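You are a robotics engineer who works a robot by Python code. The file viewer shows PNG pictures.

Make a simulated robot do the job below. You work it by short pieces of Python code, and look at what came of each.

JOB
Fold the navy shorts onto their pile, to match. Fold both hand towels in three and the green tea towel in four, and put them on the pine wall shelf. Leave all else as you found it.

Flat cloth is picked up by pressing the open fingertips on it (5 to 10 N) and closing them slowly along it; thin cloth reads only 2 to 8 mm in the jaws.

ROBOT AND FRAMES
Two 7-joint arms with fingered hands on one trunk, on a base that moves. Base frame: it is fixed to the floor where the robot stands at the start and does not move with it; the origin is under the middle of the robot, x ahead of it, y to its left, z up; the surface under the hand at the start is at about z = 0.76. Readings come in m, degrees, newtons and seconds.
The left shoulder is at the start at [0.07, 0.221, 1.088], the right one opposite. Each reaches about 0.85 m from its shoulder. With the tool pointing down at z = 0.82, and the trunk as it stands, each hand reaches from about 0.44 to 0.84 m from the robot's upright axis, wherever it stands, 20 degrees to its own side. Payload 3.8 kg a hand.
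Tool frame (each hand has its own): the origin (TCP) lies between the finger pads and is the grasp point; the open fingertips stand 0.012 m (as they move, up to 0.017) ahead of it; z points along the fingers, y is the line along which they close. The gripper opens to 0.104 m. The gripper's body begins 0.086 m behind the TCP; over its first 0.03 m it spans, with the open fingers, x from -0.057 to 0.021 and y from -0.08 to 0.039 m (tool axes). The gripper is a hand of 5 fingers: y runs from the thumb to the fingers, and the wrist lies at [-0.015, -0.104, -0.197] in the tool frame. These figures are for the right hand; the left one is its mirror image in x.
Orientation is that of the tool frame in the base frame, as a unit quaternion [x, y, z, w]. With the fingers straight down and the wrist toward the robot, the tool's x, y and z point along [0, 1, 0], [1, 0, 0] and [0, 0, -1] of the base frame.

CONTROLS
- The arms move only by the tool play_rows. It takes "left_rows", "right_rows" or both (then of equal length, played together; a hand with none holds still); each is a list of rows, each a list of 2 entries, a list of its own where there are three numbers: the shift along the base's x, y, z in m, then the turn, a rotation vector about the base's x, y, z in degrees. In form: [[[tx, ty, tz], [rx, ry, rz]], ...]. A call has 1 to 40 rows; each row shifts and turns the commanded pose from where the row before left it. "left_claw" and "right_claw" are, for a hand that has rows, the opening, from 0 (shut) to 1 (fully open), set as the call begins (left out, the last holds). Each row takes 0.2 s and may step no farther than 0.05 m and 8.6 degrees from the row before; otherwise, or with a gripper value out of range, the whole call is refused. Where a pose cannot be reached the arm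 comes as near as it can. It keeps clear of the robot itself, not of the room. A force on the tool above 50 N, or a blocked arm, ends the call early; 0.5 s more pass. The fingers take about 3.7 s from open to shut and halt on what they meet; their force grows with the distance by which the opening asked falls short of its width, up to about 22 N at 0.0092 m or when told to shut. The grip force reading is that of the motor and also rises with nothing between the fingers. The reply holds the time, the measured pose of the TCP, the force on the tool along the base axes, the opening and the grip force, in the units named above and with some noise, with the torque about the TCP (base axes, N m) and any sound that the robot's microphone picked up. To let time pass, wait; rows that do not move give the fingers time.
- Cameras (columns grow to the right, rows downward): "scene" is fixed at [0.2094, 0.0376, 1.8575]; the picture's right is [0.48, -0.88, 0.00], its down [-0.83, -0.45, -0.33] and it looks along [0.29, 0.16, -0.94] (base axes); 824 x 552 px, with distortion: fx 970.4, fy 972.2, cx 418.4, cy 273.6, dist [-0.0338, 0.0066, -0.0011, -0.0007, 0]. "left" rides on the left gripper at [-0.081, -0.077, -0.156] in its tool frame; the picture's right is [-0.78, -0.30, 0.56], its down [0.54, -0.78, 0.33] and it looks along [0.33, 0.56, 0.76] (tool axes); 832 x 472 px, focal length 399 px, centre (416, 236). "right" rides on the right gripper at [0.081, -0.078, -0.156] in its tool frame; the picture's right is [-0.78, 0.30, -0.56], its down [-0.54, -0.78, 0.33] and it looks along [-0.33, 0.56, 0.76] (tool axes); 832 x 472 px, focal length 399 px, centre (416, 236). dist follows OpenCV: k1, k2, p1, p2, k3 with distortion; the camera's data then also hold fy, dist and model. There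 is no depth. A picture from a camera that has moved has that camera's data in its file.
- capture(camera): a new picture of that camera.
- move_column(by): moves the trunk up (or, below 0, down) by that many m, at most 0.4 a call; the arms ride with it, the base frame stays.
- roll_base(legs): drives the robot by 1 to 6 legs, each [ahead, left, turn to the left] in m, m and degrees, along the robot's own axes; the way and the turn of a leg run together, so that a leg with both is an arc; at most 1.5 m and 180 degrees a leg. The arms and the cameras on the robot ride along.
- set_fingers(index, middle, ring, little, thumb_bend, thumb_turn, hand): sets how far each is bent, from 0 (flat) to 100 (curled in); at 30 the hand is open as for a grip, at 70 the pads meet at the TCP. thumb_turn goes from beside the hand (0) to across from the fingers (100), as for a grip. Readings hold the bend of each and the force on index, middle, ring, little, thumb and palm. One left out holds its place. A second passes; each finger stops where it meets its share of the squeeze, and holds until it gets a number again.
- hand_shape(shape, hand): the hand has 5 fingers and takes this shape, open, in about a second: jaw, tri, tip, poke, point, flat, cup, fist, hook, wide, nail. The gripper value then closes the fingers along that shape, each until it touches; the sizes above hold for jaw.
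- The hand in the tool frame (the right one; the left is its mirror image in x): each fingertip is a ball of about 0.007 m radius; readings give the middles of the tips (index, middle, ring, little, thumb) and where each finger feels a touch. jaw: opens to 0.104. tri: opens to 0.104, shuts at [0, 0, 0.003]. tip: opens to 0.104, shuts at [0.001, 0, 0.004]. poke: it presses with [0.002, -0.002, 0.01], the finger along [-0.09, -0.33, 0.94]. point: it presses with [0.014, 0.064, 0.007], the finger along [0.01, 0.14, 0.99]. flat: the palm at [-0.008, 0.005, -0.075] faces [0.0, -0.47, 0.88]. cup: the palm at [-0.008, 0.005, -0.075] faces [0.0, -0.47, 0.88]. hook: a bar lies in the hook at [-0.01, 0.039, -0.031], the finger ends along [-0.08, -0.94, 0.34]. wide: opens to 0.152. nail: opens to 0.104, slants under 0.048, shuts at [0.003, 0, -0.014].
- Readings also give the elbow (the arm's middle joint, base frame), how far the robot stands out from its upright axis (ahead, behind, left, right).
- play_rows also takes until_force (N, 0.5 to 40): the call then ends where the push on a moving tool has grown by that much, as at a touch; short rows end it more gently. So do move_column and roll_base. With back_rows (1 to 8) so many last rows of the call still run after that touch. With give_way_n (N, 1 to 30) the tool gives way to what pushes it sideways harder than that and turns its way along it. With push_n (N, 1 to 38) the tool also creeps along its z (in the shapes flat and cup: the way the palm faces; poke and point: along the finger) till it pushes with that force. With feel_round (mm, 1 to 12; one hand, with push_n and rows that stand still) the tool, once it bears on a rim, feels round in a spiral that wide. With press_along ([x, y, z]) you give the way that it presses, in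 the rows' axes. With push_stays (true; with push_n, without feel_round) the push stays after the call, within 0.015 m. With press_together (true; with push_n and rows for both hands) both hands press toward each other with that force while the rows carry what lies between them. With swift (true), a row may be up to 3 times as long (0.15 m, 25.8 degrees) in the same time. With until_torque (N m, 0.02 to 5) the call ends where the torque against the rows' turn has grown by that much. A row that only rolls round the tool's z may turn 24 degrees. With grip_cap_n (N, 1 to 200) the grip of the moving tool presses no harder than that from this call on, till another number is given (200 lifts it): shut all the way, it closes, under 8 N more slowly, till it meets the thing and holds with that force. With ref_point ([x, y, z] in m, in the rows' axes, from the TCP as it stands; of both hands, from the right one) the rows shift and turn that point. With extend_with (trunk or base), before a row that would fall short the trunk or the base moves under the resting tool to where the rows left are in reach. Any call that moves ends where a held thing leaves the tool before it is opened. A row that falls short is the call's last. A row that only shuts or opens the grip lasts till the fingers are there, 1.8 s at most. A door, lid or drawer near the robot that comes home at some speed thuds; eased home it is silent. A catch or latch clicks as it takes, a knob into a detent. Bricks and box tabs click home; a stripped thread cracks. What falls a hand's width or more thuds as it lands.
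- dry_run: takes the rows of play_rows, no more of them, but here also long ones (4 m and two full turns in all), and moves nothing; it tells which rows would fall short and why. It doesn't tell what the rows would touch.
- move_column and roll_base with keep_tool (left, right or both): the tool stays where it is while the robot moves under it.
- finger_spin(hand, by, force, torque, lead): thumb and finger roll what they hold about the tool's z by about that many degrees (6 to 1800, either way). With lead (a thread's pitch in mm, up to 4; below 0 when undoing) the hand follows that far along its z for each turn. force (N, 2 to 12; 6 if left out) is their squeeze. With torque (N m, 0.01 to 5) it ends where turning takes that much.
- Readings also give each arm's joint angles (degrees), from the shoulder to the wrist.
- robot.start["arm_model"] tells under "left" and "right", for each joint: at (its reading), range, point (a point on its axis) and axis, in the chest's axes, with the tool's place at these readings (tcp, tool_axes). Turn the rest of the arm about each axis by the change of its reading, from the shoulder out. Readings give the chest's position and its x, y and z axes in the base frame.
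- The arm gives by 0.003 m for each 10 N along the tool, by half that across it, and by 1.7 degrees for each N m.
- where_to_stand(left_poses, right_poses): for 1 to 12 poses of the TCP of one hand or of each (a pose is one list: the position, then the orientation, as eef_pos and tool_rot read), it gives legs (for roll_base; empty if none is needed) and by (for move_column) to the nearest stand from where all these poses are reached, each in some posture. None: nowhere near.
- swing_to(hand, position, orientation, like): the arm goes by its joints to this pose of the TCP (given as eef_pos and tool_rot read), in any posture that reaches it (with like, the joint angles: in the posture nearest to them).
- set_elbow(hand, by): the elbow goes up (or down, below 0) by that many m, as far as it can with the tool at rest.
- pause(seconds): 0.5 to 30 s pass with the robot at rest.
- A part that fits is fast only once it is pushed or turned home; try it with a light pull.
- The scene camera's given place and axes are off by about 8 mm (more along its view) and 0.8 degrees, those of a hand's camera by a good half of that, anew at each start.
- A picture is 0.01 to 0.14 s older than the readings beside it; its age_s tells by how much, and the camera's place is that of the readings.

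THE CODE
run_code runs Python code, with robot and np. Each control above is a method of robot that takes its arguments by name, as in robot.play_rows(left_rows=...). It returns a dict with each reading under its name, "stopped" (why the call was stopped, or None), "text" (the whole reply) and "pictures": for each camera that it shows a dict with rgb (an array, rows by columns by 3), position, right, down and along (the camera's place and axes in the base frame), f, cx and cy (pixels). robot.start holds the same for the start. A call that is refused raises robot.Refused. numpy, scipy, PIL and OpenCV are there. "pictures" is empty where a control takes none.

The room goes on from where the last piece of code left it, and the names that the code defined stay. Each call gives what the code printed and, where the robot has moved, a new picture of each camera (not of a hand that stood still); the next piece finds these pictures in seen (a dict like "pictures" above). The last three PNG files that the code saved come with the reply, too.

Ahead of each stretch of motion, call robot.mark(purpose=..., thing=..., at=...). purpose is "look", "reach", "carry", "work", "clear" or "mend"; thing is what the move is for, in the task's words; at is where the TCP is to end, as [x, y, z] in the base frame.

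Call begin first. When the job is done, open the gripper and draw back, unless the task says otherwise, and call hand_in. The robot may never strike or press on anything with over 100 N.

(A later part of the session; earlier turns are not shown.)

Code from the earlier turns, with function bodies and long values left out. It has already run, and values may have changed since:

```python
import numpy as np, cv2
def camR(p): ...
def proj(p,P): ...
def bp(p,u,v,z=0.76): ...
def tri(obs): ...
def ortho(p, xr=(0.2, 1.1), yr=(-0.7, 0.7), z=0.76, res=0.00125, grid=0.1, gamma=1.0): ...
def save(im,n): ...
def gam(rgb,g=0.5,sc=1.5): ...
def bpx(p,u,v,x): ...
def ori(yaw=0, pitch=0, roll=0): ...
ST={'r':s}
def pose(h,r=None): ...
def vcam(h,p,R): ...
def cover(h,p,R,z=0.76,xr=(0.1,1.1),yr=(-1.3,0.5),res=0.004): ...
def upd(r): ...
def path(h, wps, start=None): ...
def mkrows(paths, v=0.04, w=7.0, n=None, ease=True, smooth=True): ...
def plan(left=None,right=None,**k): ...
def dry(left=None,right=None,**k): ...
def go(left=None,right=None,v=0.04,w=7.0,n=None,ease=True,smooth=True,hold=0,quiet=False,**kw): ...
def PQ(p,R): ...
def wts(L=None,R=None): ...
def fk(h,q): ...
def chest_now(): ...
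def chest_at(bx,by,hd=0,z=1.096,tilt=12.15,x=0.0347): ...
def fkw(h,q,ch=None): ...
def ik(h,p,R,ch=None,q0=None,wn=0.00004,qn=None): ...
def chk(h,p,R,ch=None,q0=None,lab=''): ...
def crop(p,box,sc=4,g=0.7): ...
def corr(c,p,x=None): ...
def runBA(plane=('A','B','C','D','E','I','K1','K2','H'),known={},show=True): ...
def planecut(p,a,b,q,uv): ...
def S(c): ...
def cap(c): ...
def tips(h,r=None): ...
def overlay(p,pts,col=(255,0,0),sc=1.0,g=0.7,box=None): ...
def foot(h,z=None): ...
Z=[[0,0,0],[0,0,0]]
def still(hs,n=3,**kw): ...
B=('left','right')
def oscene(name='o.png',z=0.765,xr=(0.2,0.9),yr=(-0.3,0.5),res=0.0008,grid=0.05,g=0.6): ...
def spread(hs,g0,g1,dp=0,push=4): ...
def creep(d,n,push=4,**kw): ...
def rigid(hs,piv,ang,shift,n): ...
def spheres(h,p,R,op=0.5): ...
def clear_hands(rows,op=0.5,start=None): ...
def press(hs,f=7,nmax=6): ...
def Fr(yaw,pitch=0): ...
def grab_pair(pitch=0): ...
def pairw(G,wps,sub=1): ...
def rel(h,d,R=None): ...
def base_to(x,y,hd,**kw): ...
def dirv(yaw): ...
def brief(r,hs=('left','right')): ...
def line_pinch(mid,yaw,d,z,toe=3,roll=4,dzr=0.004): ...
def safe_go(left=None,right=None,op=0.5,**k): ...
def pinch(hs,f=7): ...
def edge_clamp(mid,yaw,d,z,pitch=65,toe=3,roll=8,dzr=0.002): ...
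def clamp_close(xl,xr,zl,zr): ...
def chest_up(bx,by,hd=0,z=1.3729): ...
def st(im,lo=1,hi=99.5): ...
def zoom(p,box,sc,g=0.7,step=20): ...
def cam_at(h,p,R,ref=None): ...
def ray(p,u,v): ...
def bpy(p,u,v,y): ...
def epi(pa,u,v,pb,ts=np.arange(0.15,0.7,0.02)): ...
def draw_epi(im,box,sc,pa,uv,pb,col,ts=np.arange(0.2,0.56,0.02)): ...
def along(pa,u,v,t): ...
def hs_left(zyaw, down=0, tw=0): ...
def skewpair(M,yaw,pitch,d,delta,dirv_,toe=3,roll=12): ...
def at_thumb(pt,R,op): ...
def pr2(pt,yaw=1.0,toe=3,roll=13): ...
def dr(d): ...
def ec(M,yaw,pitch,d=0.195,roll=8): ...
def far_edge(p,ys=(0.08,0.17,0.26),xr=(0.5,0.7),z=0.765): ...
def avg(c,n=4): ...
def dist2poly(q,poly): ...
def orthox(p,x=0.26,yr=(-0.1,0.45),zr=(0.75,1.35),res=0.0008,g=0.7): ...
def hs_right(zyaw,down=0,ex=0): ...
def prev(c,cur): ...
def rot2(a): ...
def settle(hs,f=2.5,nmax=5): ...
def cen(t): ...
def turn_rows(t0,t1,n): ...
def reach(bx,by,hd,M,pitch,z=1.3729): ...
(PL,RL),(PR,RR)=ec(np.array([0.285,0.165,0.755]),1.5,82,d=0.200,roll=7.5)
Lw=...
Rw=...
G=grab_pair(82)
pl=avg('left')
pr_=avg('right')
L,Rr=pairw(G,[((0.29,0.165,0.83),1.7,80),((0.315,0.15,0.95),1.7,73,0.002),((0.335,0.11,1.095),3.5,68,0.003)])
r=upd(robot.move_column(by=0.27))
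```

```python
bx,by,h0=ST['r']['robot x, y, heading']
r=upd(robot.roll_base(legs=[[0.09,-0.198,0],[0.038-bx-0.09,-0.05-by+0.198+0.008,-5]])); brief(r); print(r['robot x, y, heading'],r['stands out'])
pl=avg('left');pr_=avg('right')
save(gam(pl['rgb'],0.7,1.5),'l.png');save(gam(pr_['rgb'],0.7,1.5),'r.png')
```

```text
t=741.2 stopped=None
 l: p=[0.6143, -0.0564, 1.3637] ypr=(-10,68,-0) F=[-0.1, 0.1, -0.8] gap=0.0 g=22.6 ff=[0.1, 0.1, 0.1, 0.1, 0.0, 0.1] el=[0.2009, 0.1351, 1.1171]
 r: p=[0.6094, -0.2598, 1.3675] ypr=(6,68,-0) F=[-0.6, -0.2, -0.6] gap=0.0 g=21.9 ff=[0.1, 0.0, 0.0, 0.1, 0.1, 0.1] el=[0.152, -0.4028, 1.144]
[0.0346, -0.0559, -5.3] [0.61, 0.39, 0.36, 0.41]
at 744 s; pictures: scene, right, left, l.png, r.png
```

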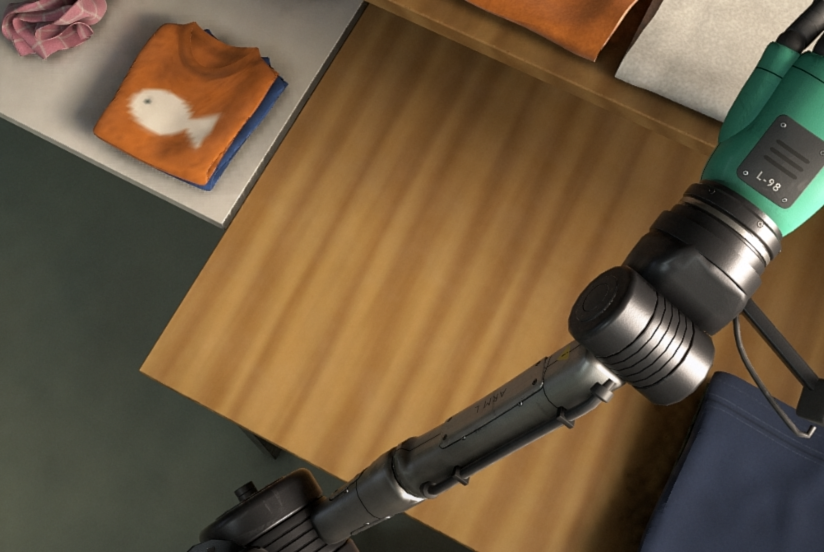

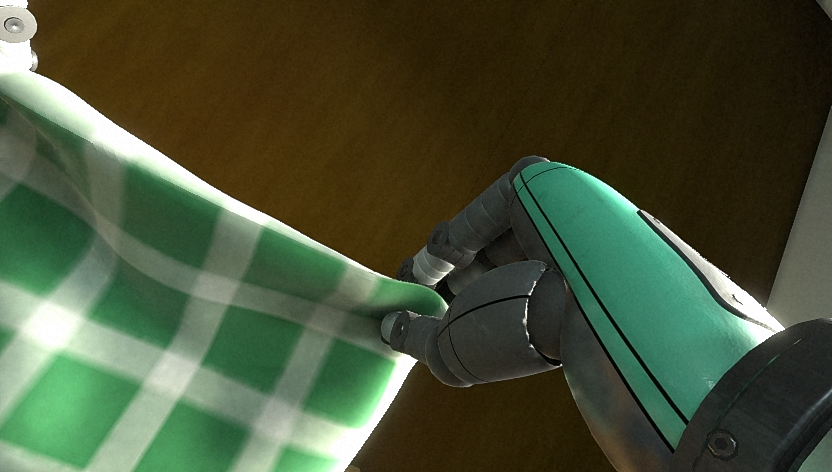

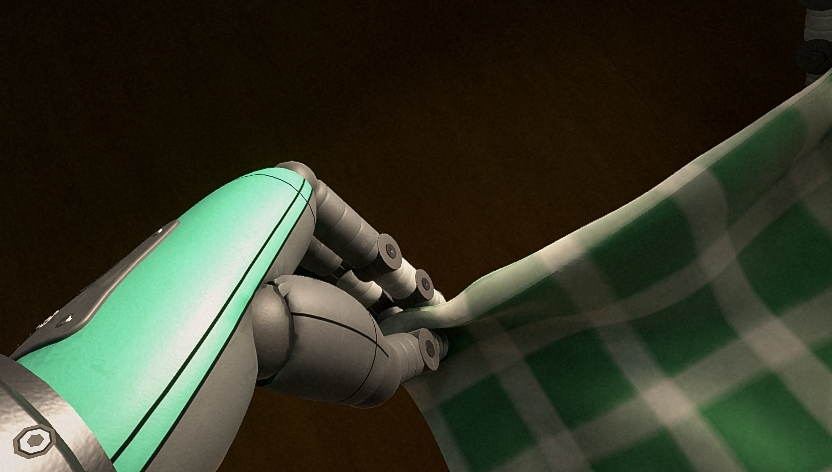

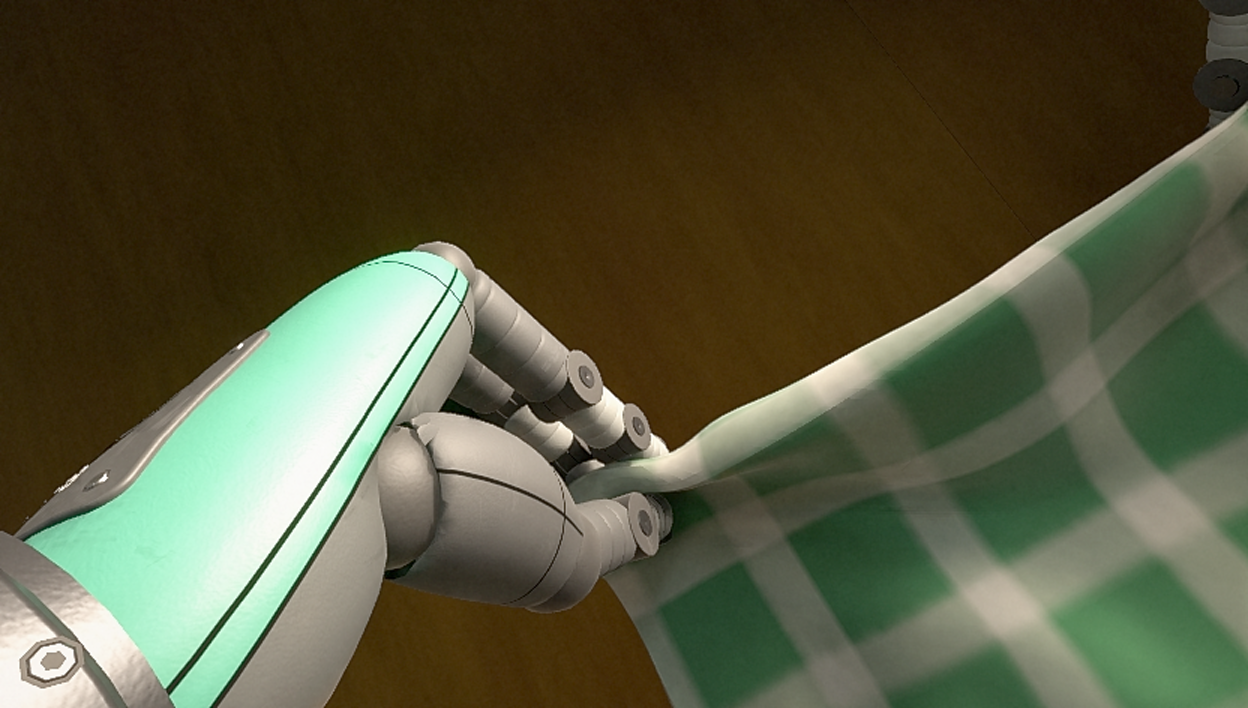

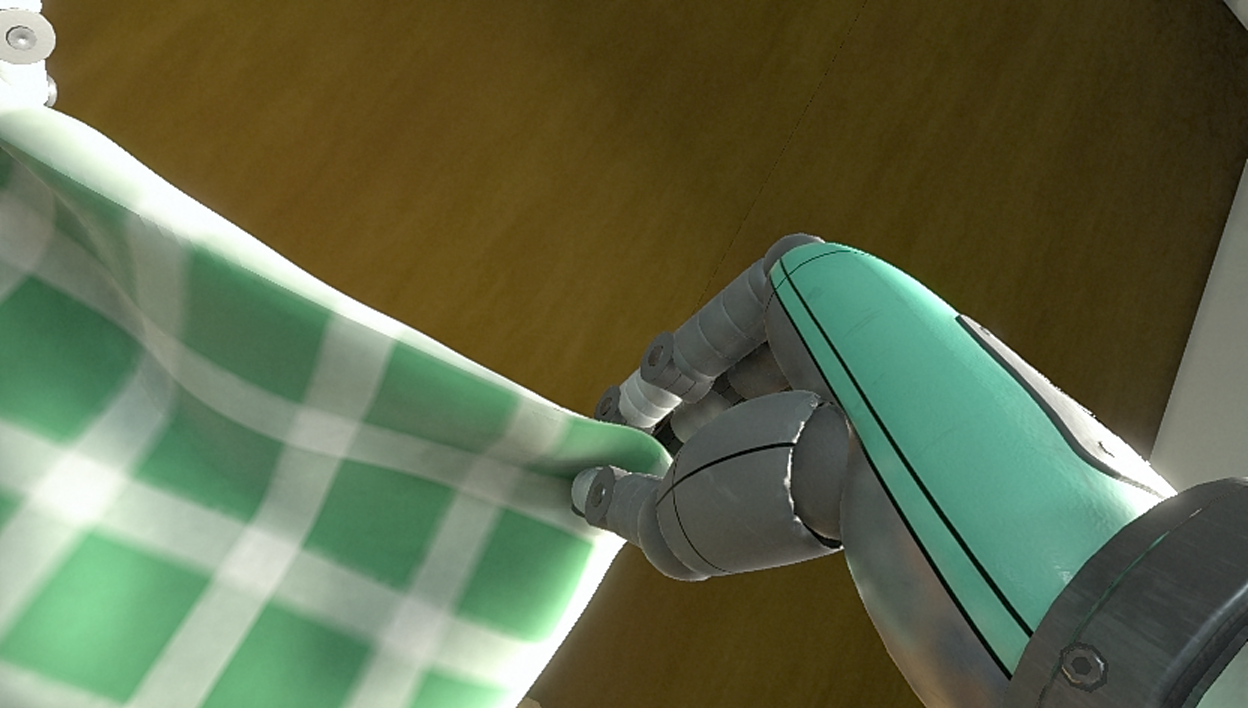

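```python
L,Rr=pairw(G,[((0.625,-0.26,1.366),0.5,50,0.002),((0.685,-0.313,1.362),1.8,38,0.002)])
r=safe_go(left=L,right=Rr,op=0,v=0.022,w=5,hold=3)
pl=avg('left');pr_=avg('right')
save(gam(pl['rgb'],0.9,1.5),'l.png');save(gam(pr_['rgb'],0.9,1.5),'r.png')
```

```text
hand-hand min 0.032 (row 7), shelf min 0.185 (row 9)
t=747.6 stopped=None
 l: p=[0.6817, -0.2133, 1.36] ypr=(-5,38,-4) F=[0.2, -3.4, -0.6] gap=0.0 g=21.9 ff=[0.0, 0.1, 0.0, 0.1, 0.0, 0.0] el=[0.3319, 0.0752, 1.2928]
 r: p=[0.6914, -0.4132, 1.3621] ypr=(9,38,4) F=[-0.6, 2.7, -0.8] gap=0.0 g=22.2 ff=[0.0, 0.1, 0.0, 0.0, 0.0, 0.1] el=[0.2089, -0.4859, 1.287]
at 748 s; pictures: scene, right, left, l.png, r.png
```

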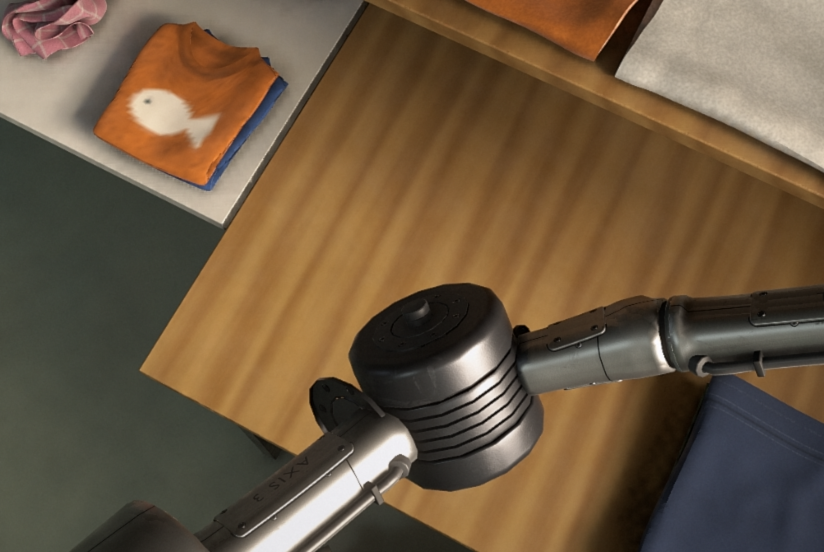

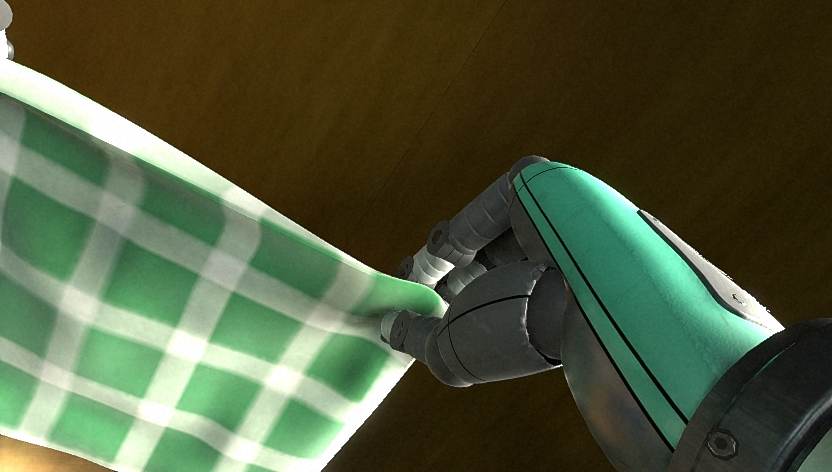

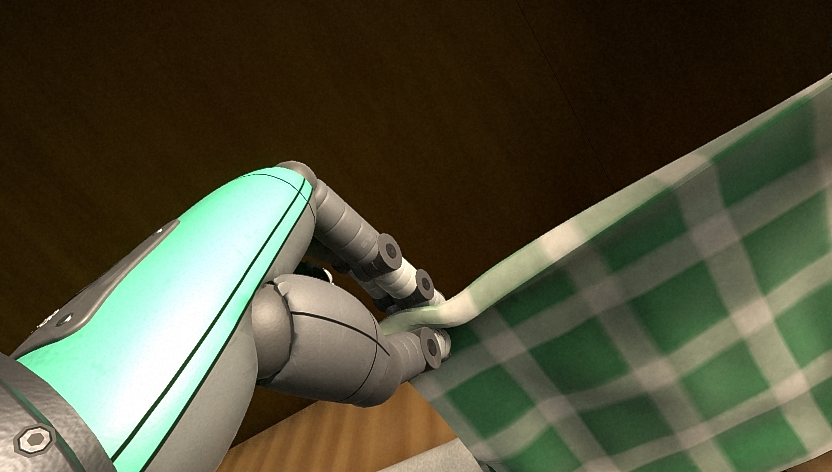

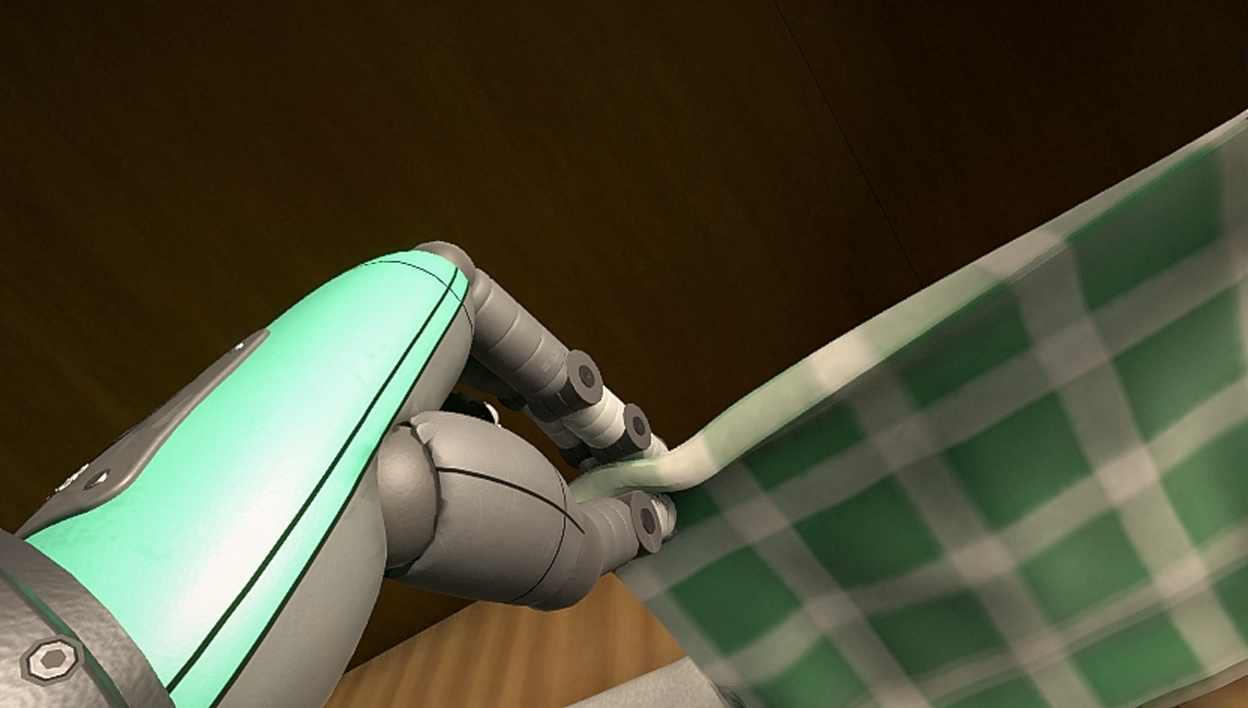

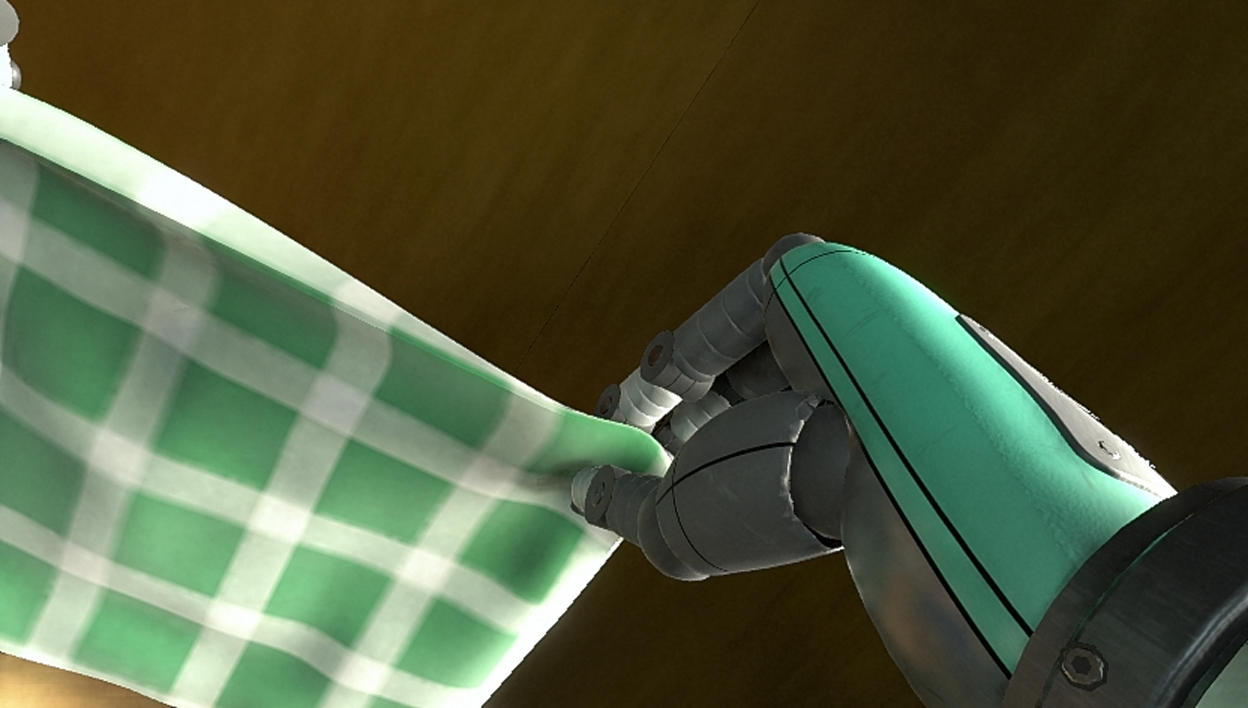

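```python
print(bp(pl,462,440,1.175).round(3),bp(pl,380,471,1.175).round(3))
L,Rr=pairw(G,[((0.745,-0.312,1.358),1.8,56,0.0),((0.79,-0.3105,1.342),1.8,65,0.0)])
r=safe_go(left=L,right=Rr,op=0,v=0.018,w=5,hold=3)
W=[((0.776,-0.311,1.322),1.8,66,0.0),((0.732,-0.3125,1.283),1.8,70,0.0),((0.686,-0.314,1.24),1.8,75,0.0),((0.652,-0.315,1.204),1.8,78,0.0)]
L,Rr=pairw(G,W); r=safe_go(left=L,right=Rr,op=0,v=0.014,w=4,hold=1)
pl=avg('left');pr_=avg('right')
save(gam(pl['rgb'],0.8,1.5),'l.png');save(gam(pr_['rgb'],0.8,1.5),'r.png')
```

```text
[ 0.792 -0.133  1.175] [ 0.799 -0.04   1.175]
hand-hand min 0.029 (row 0), shelf min 0.117 (row 7)
t=750.5 stopped=None
 l: p=[0.786, -0.2121, 1.342] ypr=(-7,65,-1) F=[-0.4, -6.5, -0.5] gap=0.0 g=21.8 ff=[0.1, 0.1, 0.1, 0.0, 0.0, 0.1] el=[0.3411, 0.0699, 1.3409]
 r: p=[0.7943, -0.4086, 1.3436] ypr=(10,65,0) F=[-0.3, 5.7, 0.0] gap=0.0 g=22.1 ff=[0.1, 0.0, 0.0, 0.0, 0.0, 0.1] el=[0.261, -0.4071, 1.26]
hand-hand min 0.028 (row 0), shelf min 0.020 (row 14)
t=754.4 stopped=None
 l: p=[0.6499, -0.2143, 1.2029] ypr=(-6,78,2) F=[-0.2, -6.2, 0.1] gap=0.0 g=21.6 ff=[0.0, 0.0, 0.0, 0.0, 0.0, 0.0] el=[0.325, 0.118, 1.2479]
 r: p=[0.6555, -0.4153, 1.2059] ypr=(10,78,-1) F=[-0.2, 6.1, -0.6] gap=0.0 g=22.6 ff=[0.0, 0.0, 0.1, 0.1, 0.0, 0.0] el=[0.146, -0.336, 1.115]
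at 755 s; pictures: scene, right, left, l.png, r.png
```

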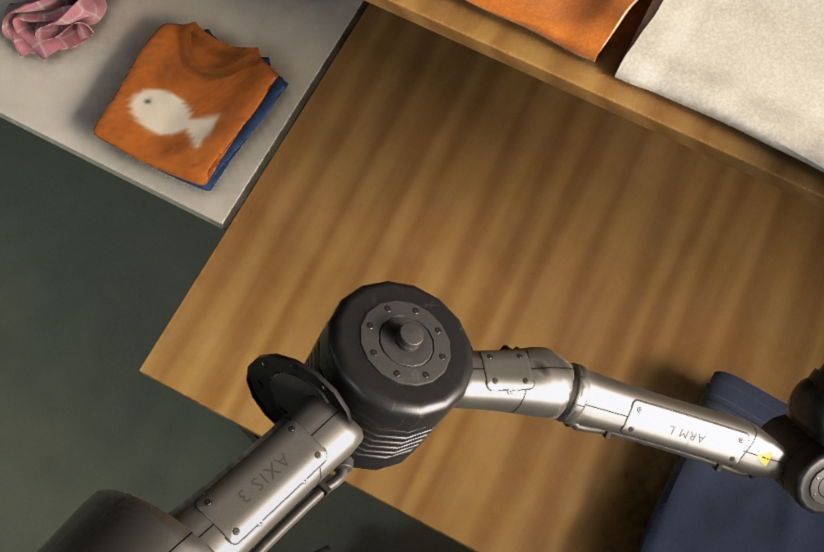

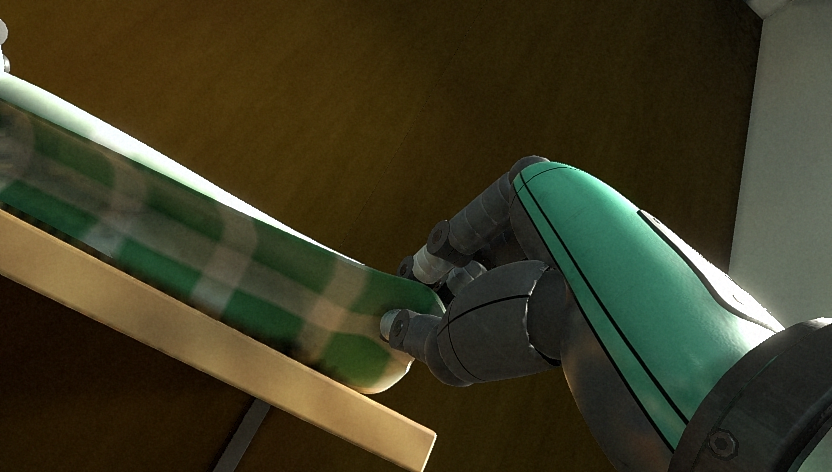

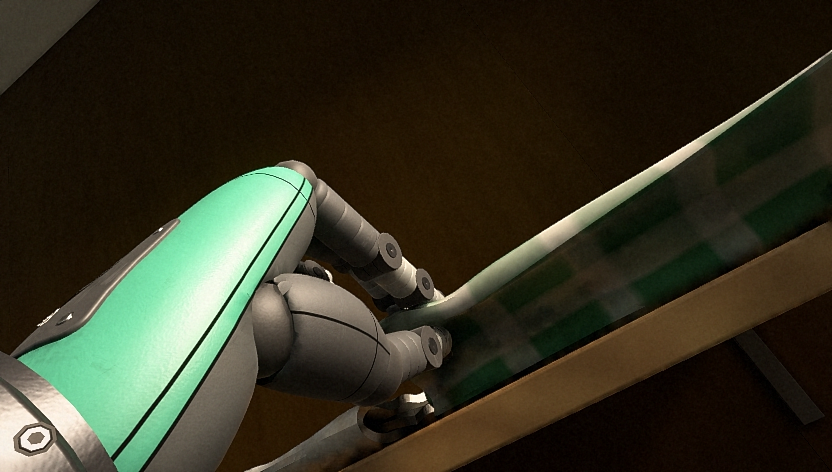

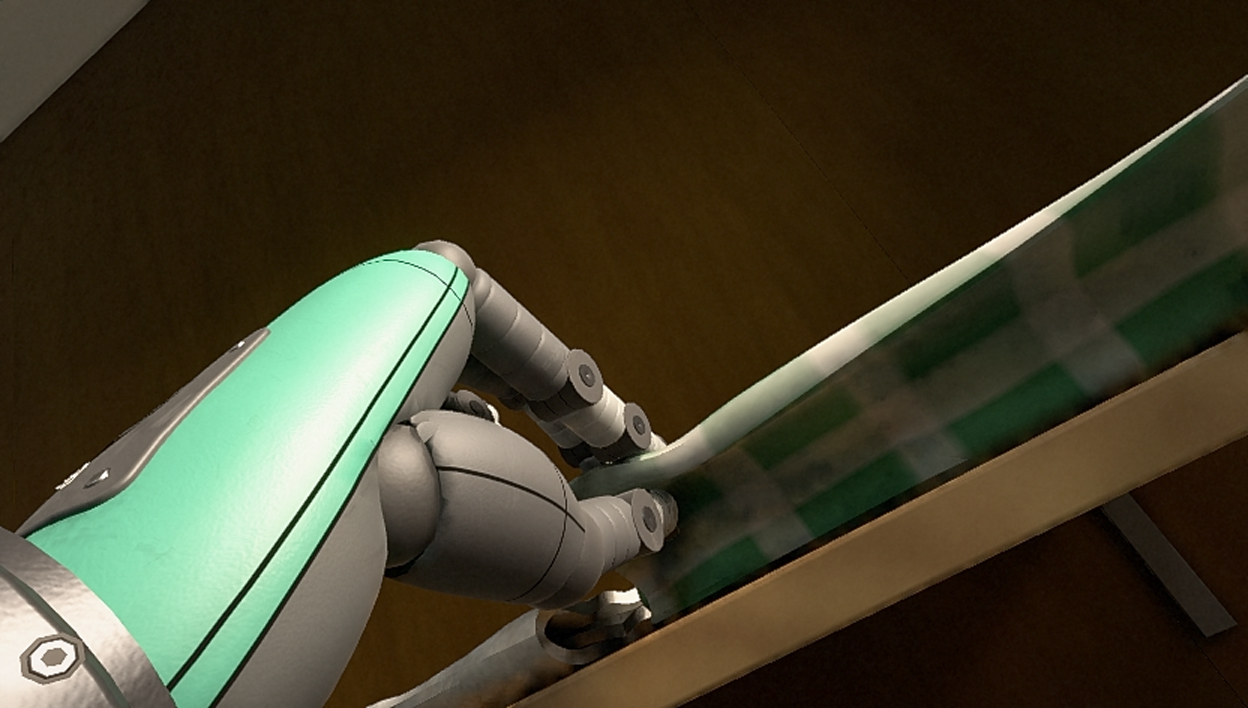

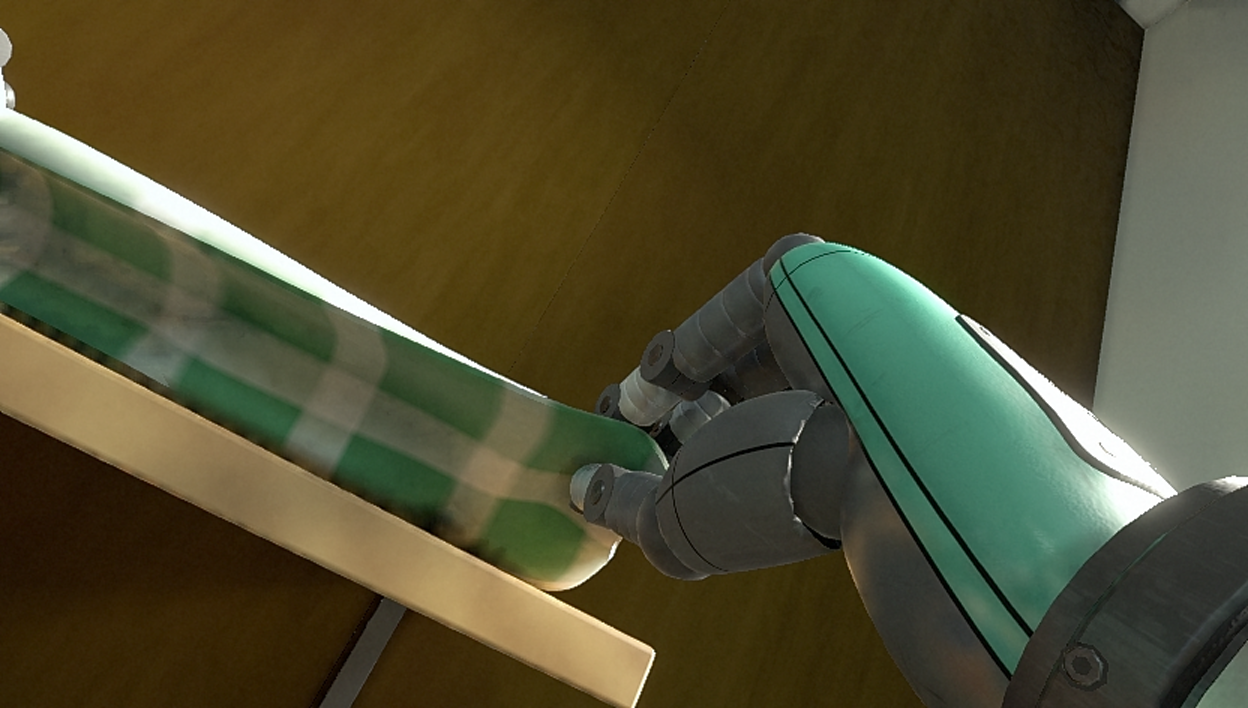

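```python
for x in (0.646,0.650,0.654,0.658): print(x,'R corner top',bpx(pr_,436,434,x).round(4),'top',bpx(pr_,300,364,x).round(4),'bot',bpx(pr_,280,411,x).round(4),'| L top',bpx(pl,500,386,x).round(4),'bot',bpx(pl,520,433,x).round(4))
print(tips('left').round(3),tips('right').round(3))
```

```text
0.646 R corner top [ 0.646  -0.445   1.1582] top [ 0.646  -0.3804  1.1584] bot [ 0.646  -0.3826  1.1406] | L top [ 0.646  -0.2357  1.1595] bot [ 0.646  -0.2341  1.141 ]
0.65 R corner top [ 0.65   -0.4469  1.1582] top [ 0.65   -0.3808  1.1583] bot [ 0.65   -0.383   1.1402] | L top [ 0.65   -0.2347  1.1595] bot [ 0.65   -0.2331  1.1406]
0.654 R corner top [ 0.654  -0.4488  1.1581] top [ 0.654  -0.3812  1.1583] bot [ 0.654  -0.3834  1.1397] | L top [ 0.654  -0.2338  1.1595] bot [ 0.654  -0.2321  1.1402]
0.658 R corner top [ 0.658  -0.4507  1.1581] top [ 0.658  -0.3816  1.1583] bot [ 0.658  -0.3839  1.1393] | L top [ 0.658  -0.2328  1.1595] bot [ 0.658  -0.2311  1.1398]
[[ 0.654 -0.222  1.204]
 [ 0.656 -0.207  1.202]
 [ 0.653 -0.187  1.203]
 [ 0.652 -0.172  1.247]
 [ 0.652 -0.216  1.188]] [[ 0.66  -0.408  1.209]
 [ 0.663 -0.428  1.206]
 [ 0.662 -0.442  1.206]
 [ 0.66  -0.457  1.25 ]
 [ 0.656 -0.413  1.196]]
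at 755 s; pictures: none, as the robot has not moved
```

```python
L,Rr=pairw(G,[((0.640,-0.3145,1.188),1.8,80,-0.004),((0.635,-0.3145,1.171),1.8,82,-0.005)])
r=safe_go(left=L,right=Rr,op=0,v=0.010,w=3,hold=1)
robot.mark(purpose="clear",thing="green tea towel",at=[0.595,-0.3145,1.172])
rows=[Z,Z,[[-0.002,0,-0.001],[0,0,0]],[[-0.003,0,-0.001],[0,0,0]],[[-0.003,0,0],[0,0,0]],Z,Z]
r=upd(robot.play_rows(left_rows=rows,right_rows=rows,left_claw=0.5,right_claw=0.5)); brief(r)
r=go(left=[rel('left',[-0.035,0,0.003])],right=[rel('right',[-0.035,0,0.003])],v=0.014)
pl=avg('left');pr_=avg('right')
save(gam(pl['rgb'],0.8,1.5),'l.png');save(gam(pr_['rgb'],0.8,1.5),'r.png')
```

```text
hand-hand min 0.025 (row 4), shelf min -0.008 (row 4)
t=756.2 stopped=None
 l: p=[0.6293, -0.2147, 1.1765] ypr=(-6,83,2) F=[-2.4, -1.2, 13.0] gap=0.0 g=22.3 ff=[0.0, 0.1, 0.0, 0.0, 12.7, 0.1] el=[0.312, 0.1039, 1.229]
 r: p=[0.6347, -0.4142, 1.1751] ypr=(9,82,-2) F=[0.6, 2.0, 1.2] gap=0.0 g=21.9 ff=[0.0, 0.0, 0.1, 0.0, 0.0, 0.0] el=[0.141, -0.3129, 1.1091]
t=760.6 stopped=None
 l: p=[0.624, -0.2145, 1.165] ypr=(-6,82,2) F=[0.2, -0.2, 0.0] gap=0.0525 g=0.1 ff=[0.0, 0.0, 0.0, 0.0, 0.1, 0.0] el=[0.3102, 0.107, 1.2241]
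 r: p=[0.6291, -0.4158, 1.1715] ypr=(9,82,-2) F=[0.0, -0.2, -0.2] gap=0.0525 g=0.1 ff=[0.0, 0.0, 0.1, 0.0, 0.0, 0.0] el=[0.1339, -0.3119, 1.1059]
t=761.9 stopped=None
 l: p=[0.5888, -0.2146, 1.1685] ypr=(-6,82,2) F=[0.0, -0.1, -0.3] gap=0.0525 g=0.0 ff=[0.0, 0.0, 0.0, 0.0, 0.0, 0.1] el=[0.309, 0.121, 1.2181]
 r: p=[0.5942, -0.4151, 1.1748] ypr=(9,82,-2) F=[-0.3, -0.4, -0.6] gap=0.0525 g=0.0 ff=[0.0, 0.0, 0.1, 0.0, 0.0, 0.0] el=[0.096, -0.3168, 1.094]
at 762 s; pictures: scene, right, left, l.png, r.png
```

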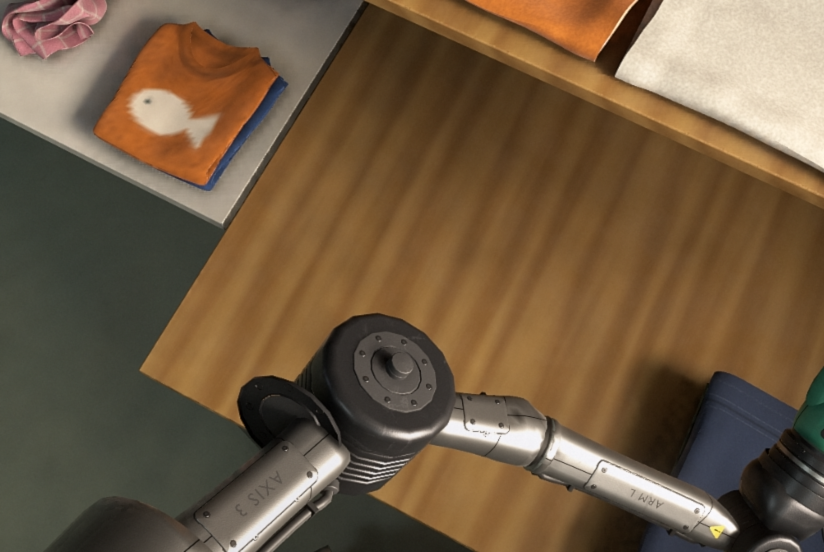

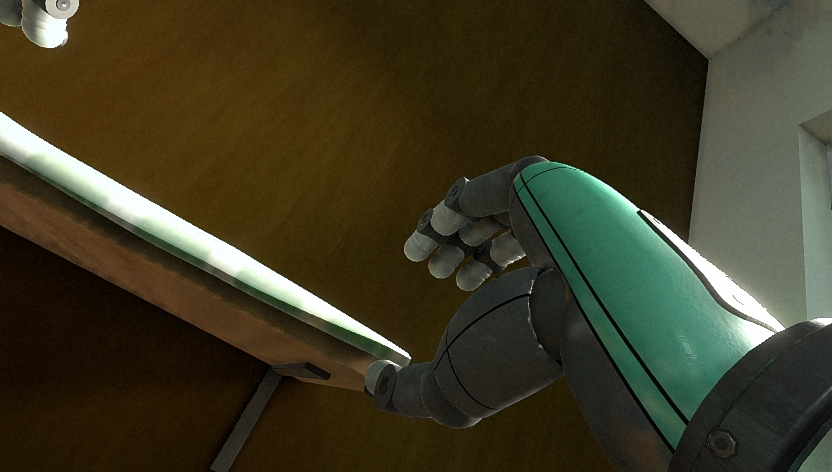

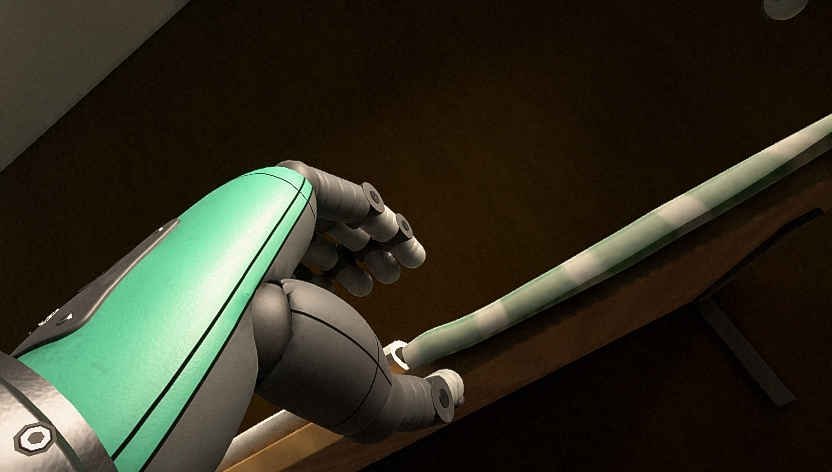

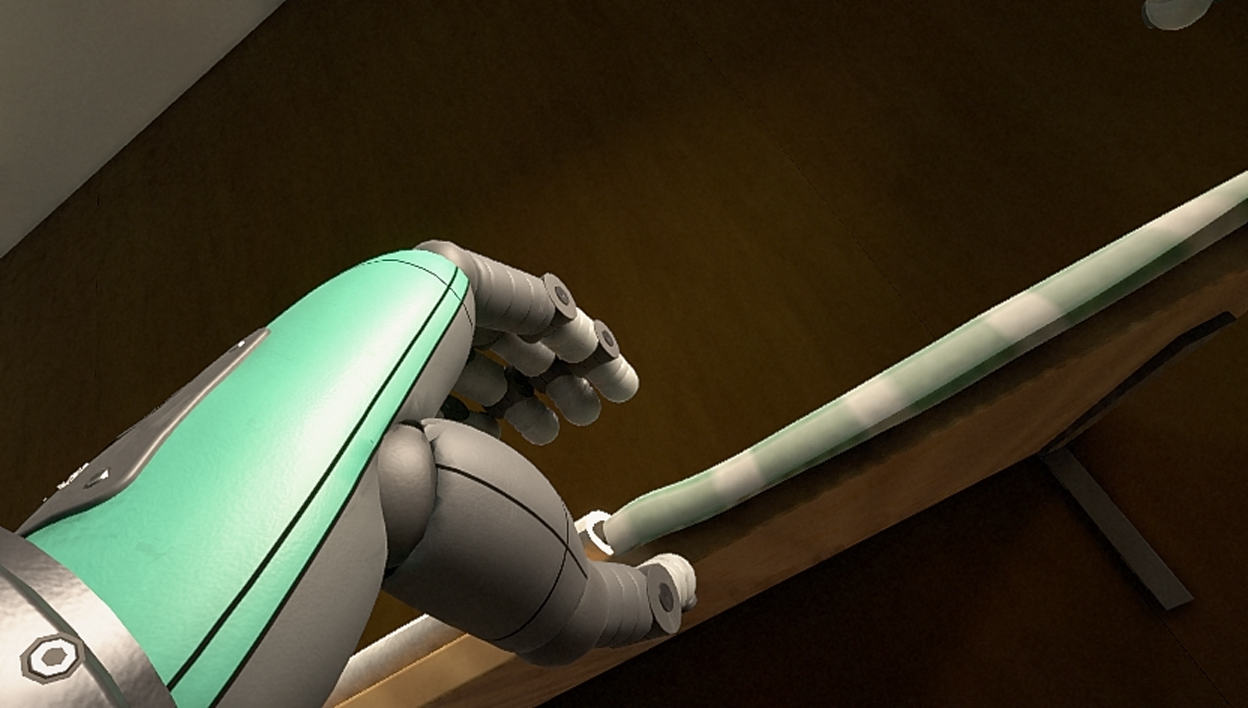

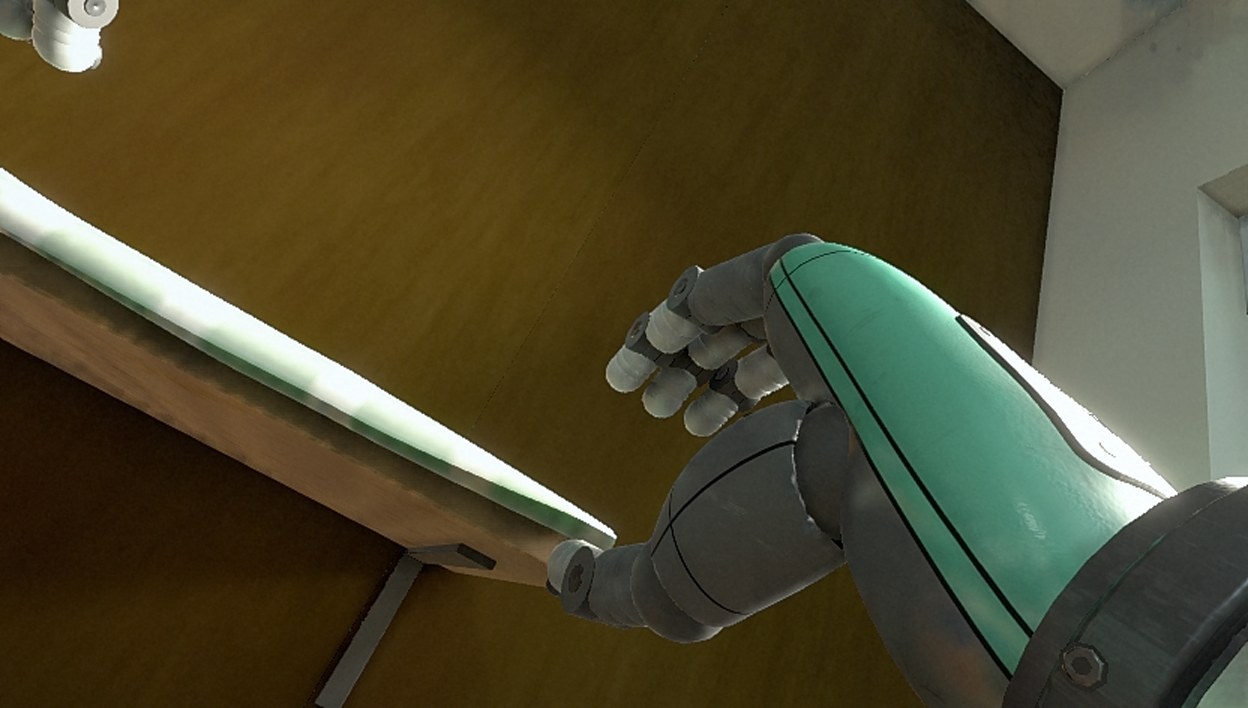

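```python
robot.mark(purpose="reach",thing="green tea towel on the shelf",at=[0.70,-0.313,1.18])
Lw=[((0.588,-0.214,1.225),ori(-8,64,-2)),((0.625,-0.214,1.262),ori(-8,38,-6)),((0.665,-0.214,1.255),ori(-8,24,-8))]
Rw=[((0.594,-0.415,1.229),ori(8,64,2)),((0.631,-0.413,1.265),ori(6,38,6)),((0.671,-0.412,1.258),ori(5,24,8))]
r=safe_go(left=Lw,right=Rw,op=0.5,v=0.022,w=6,left_claw=0.0,right_claw=0.0,hold=2)
pl=avg('left');pr_=avg('right')
save(gam(pl['rgb'],0.9,1.5),'l.png');save(gam(pr_['rgb'],0.9,1.5),'r.png')
save(np.hstack([ortho(p,xr=(0.58,0.88),yr=(-0.5,-0.1),z=1.167,res=0.0006,grid=0.05,gamma=0.9) for p in (pl,pr_)]),'o.png')
```

```text
hand-hand min 0.028 (row 0), shelf min 0.039 (row 0)
t=765.4 stopped=None
 l: p=[0.6648, -0.2138, 1.2542] ypr=(-8,24,-8) F=[0.1, 0.0, -0.4] gap=0.0 g=3.2 ff=[0.0, 0.0, 0.0, 0.0, 0.0, 0.0] el=[0.3479, 0.1282, 1.308]
 r: p=[0.6715, -0.4124, 1.2574] ypr=(5,24,8) F=[-0.4, -0.4, -0.4] gap=0.0 g=2.9 ff=[0.0, 0.1, 0.0, 0.1, 0.1, 0.0] el=[0.2262, -0.413, 1.2122]
at 765 s; pictures: scene, right, left, l.png, r.png, o.png
```

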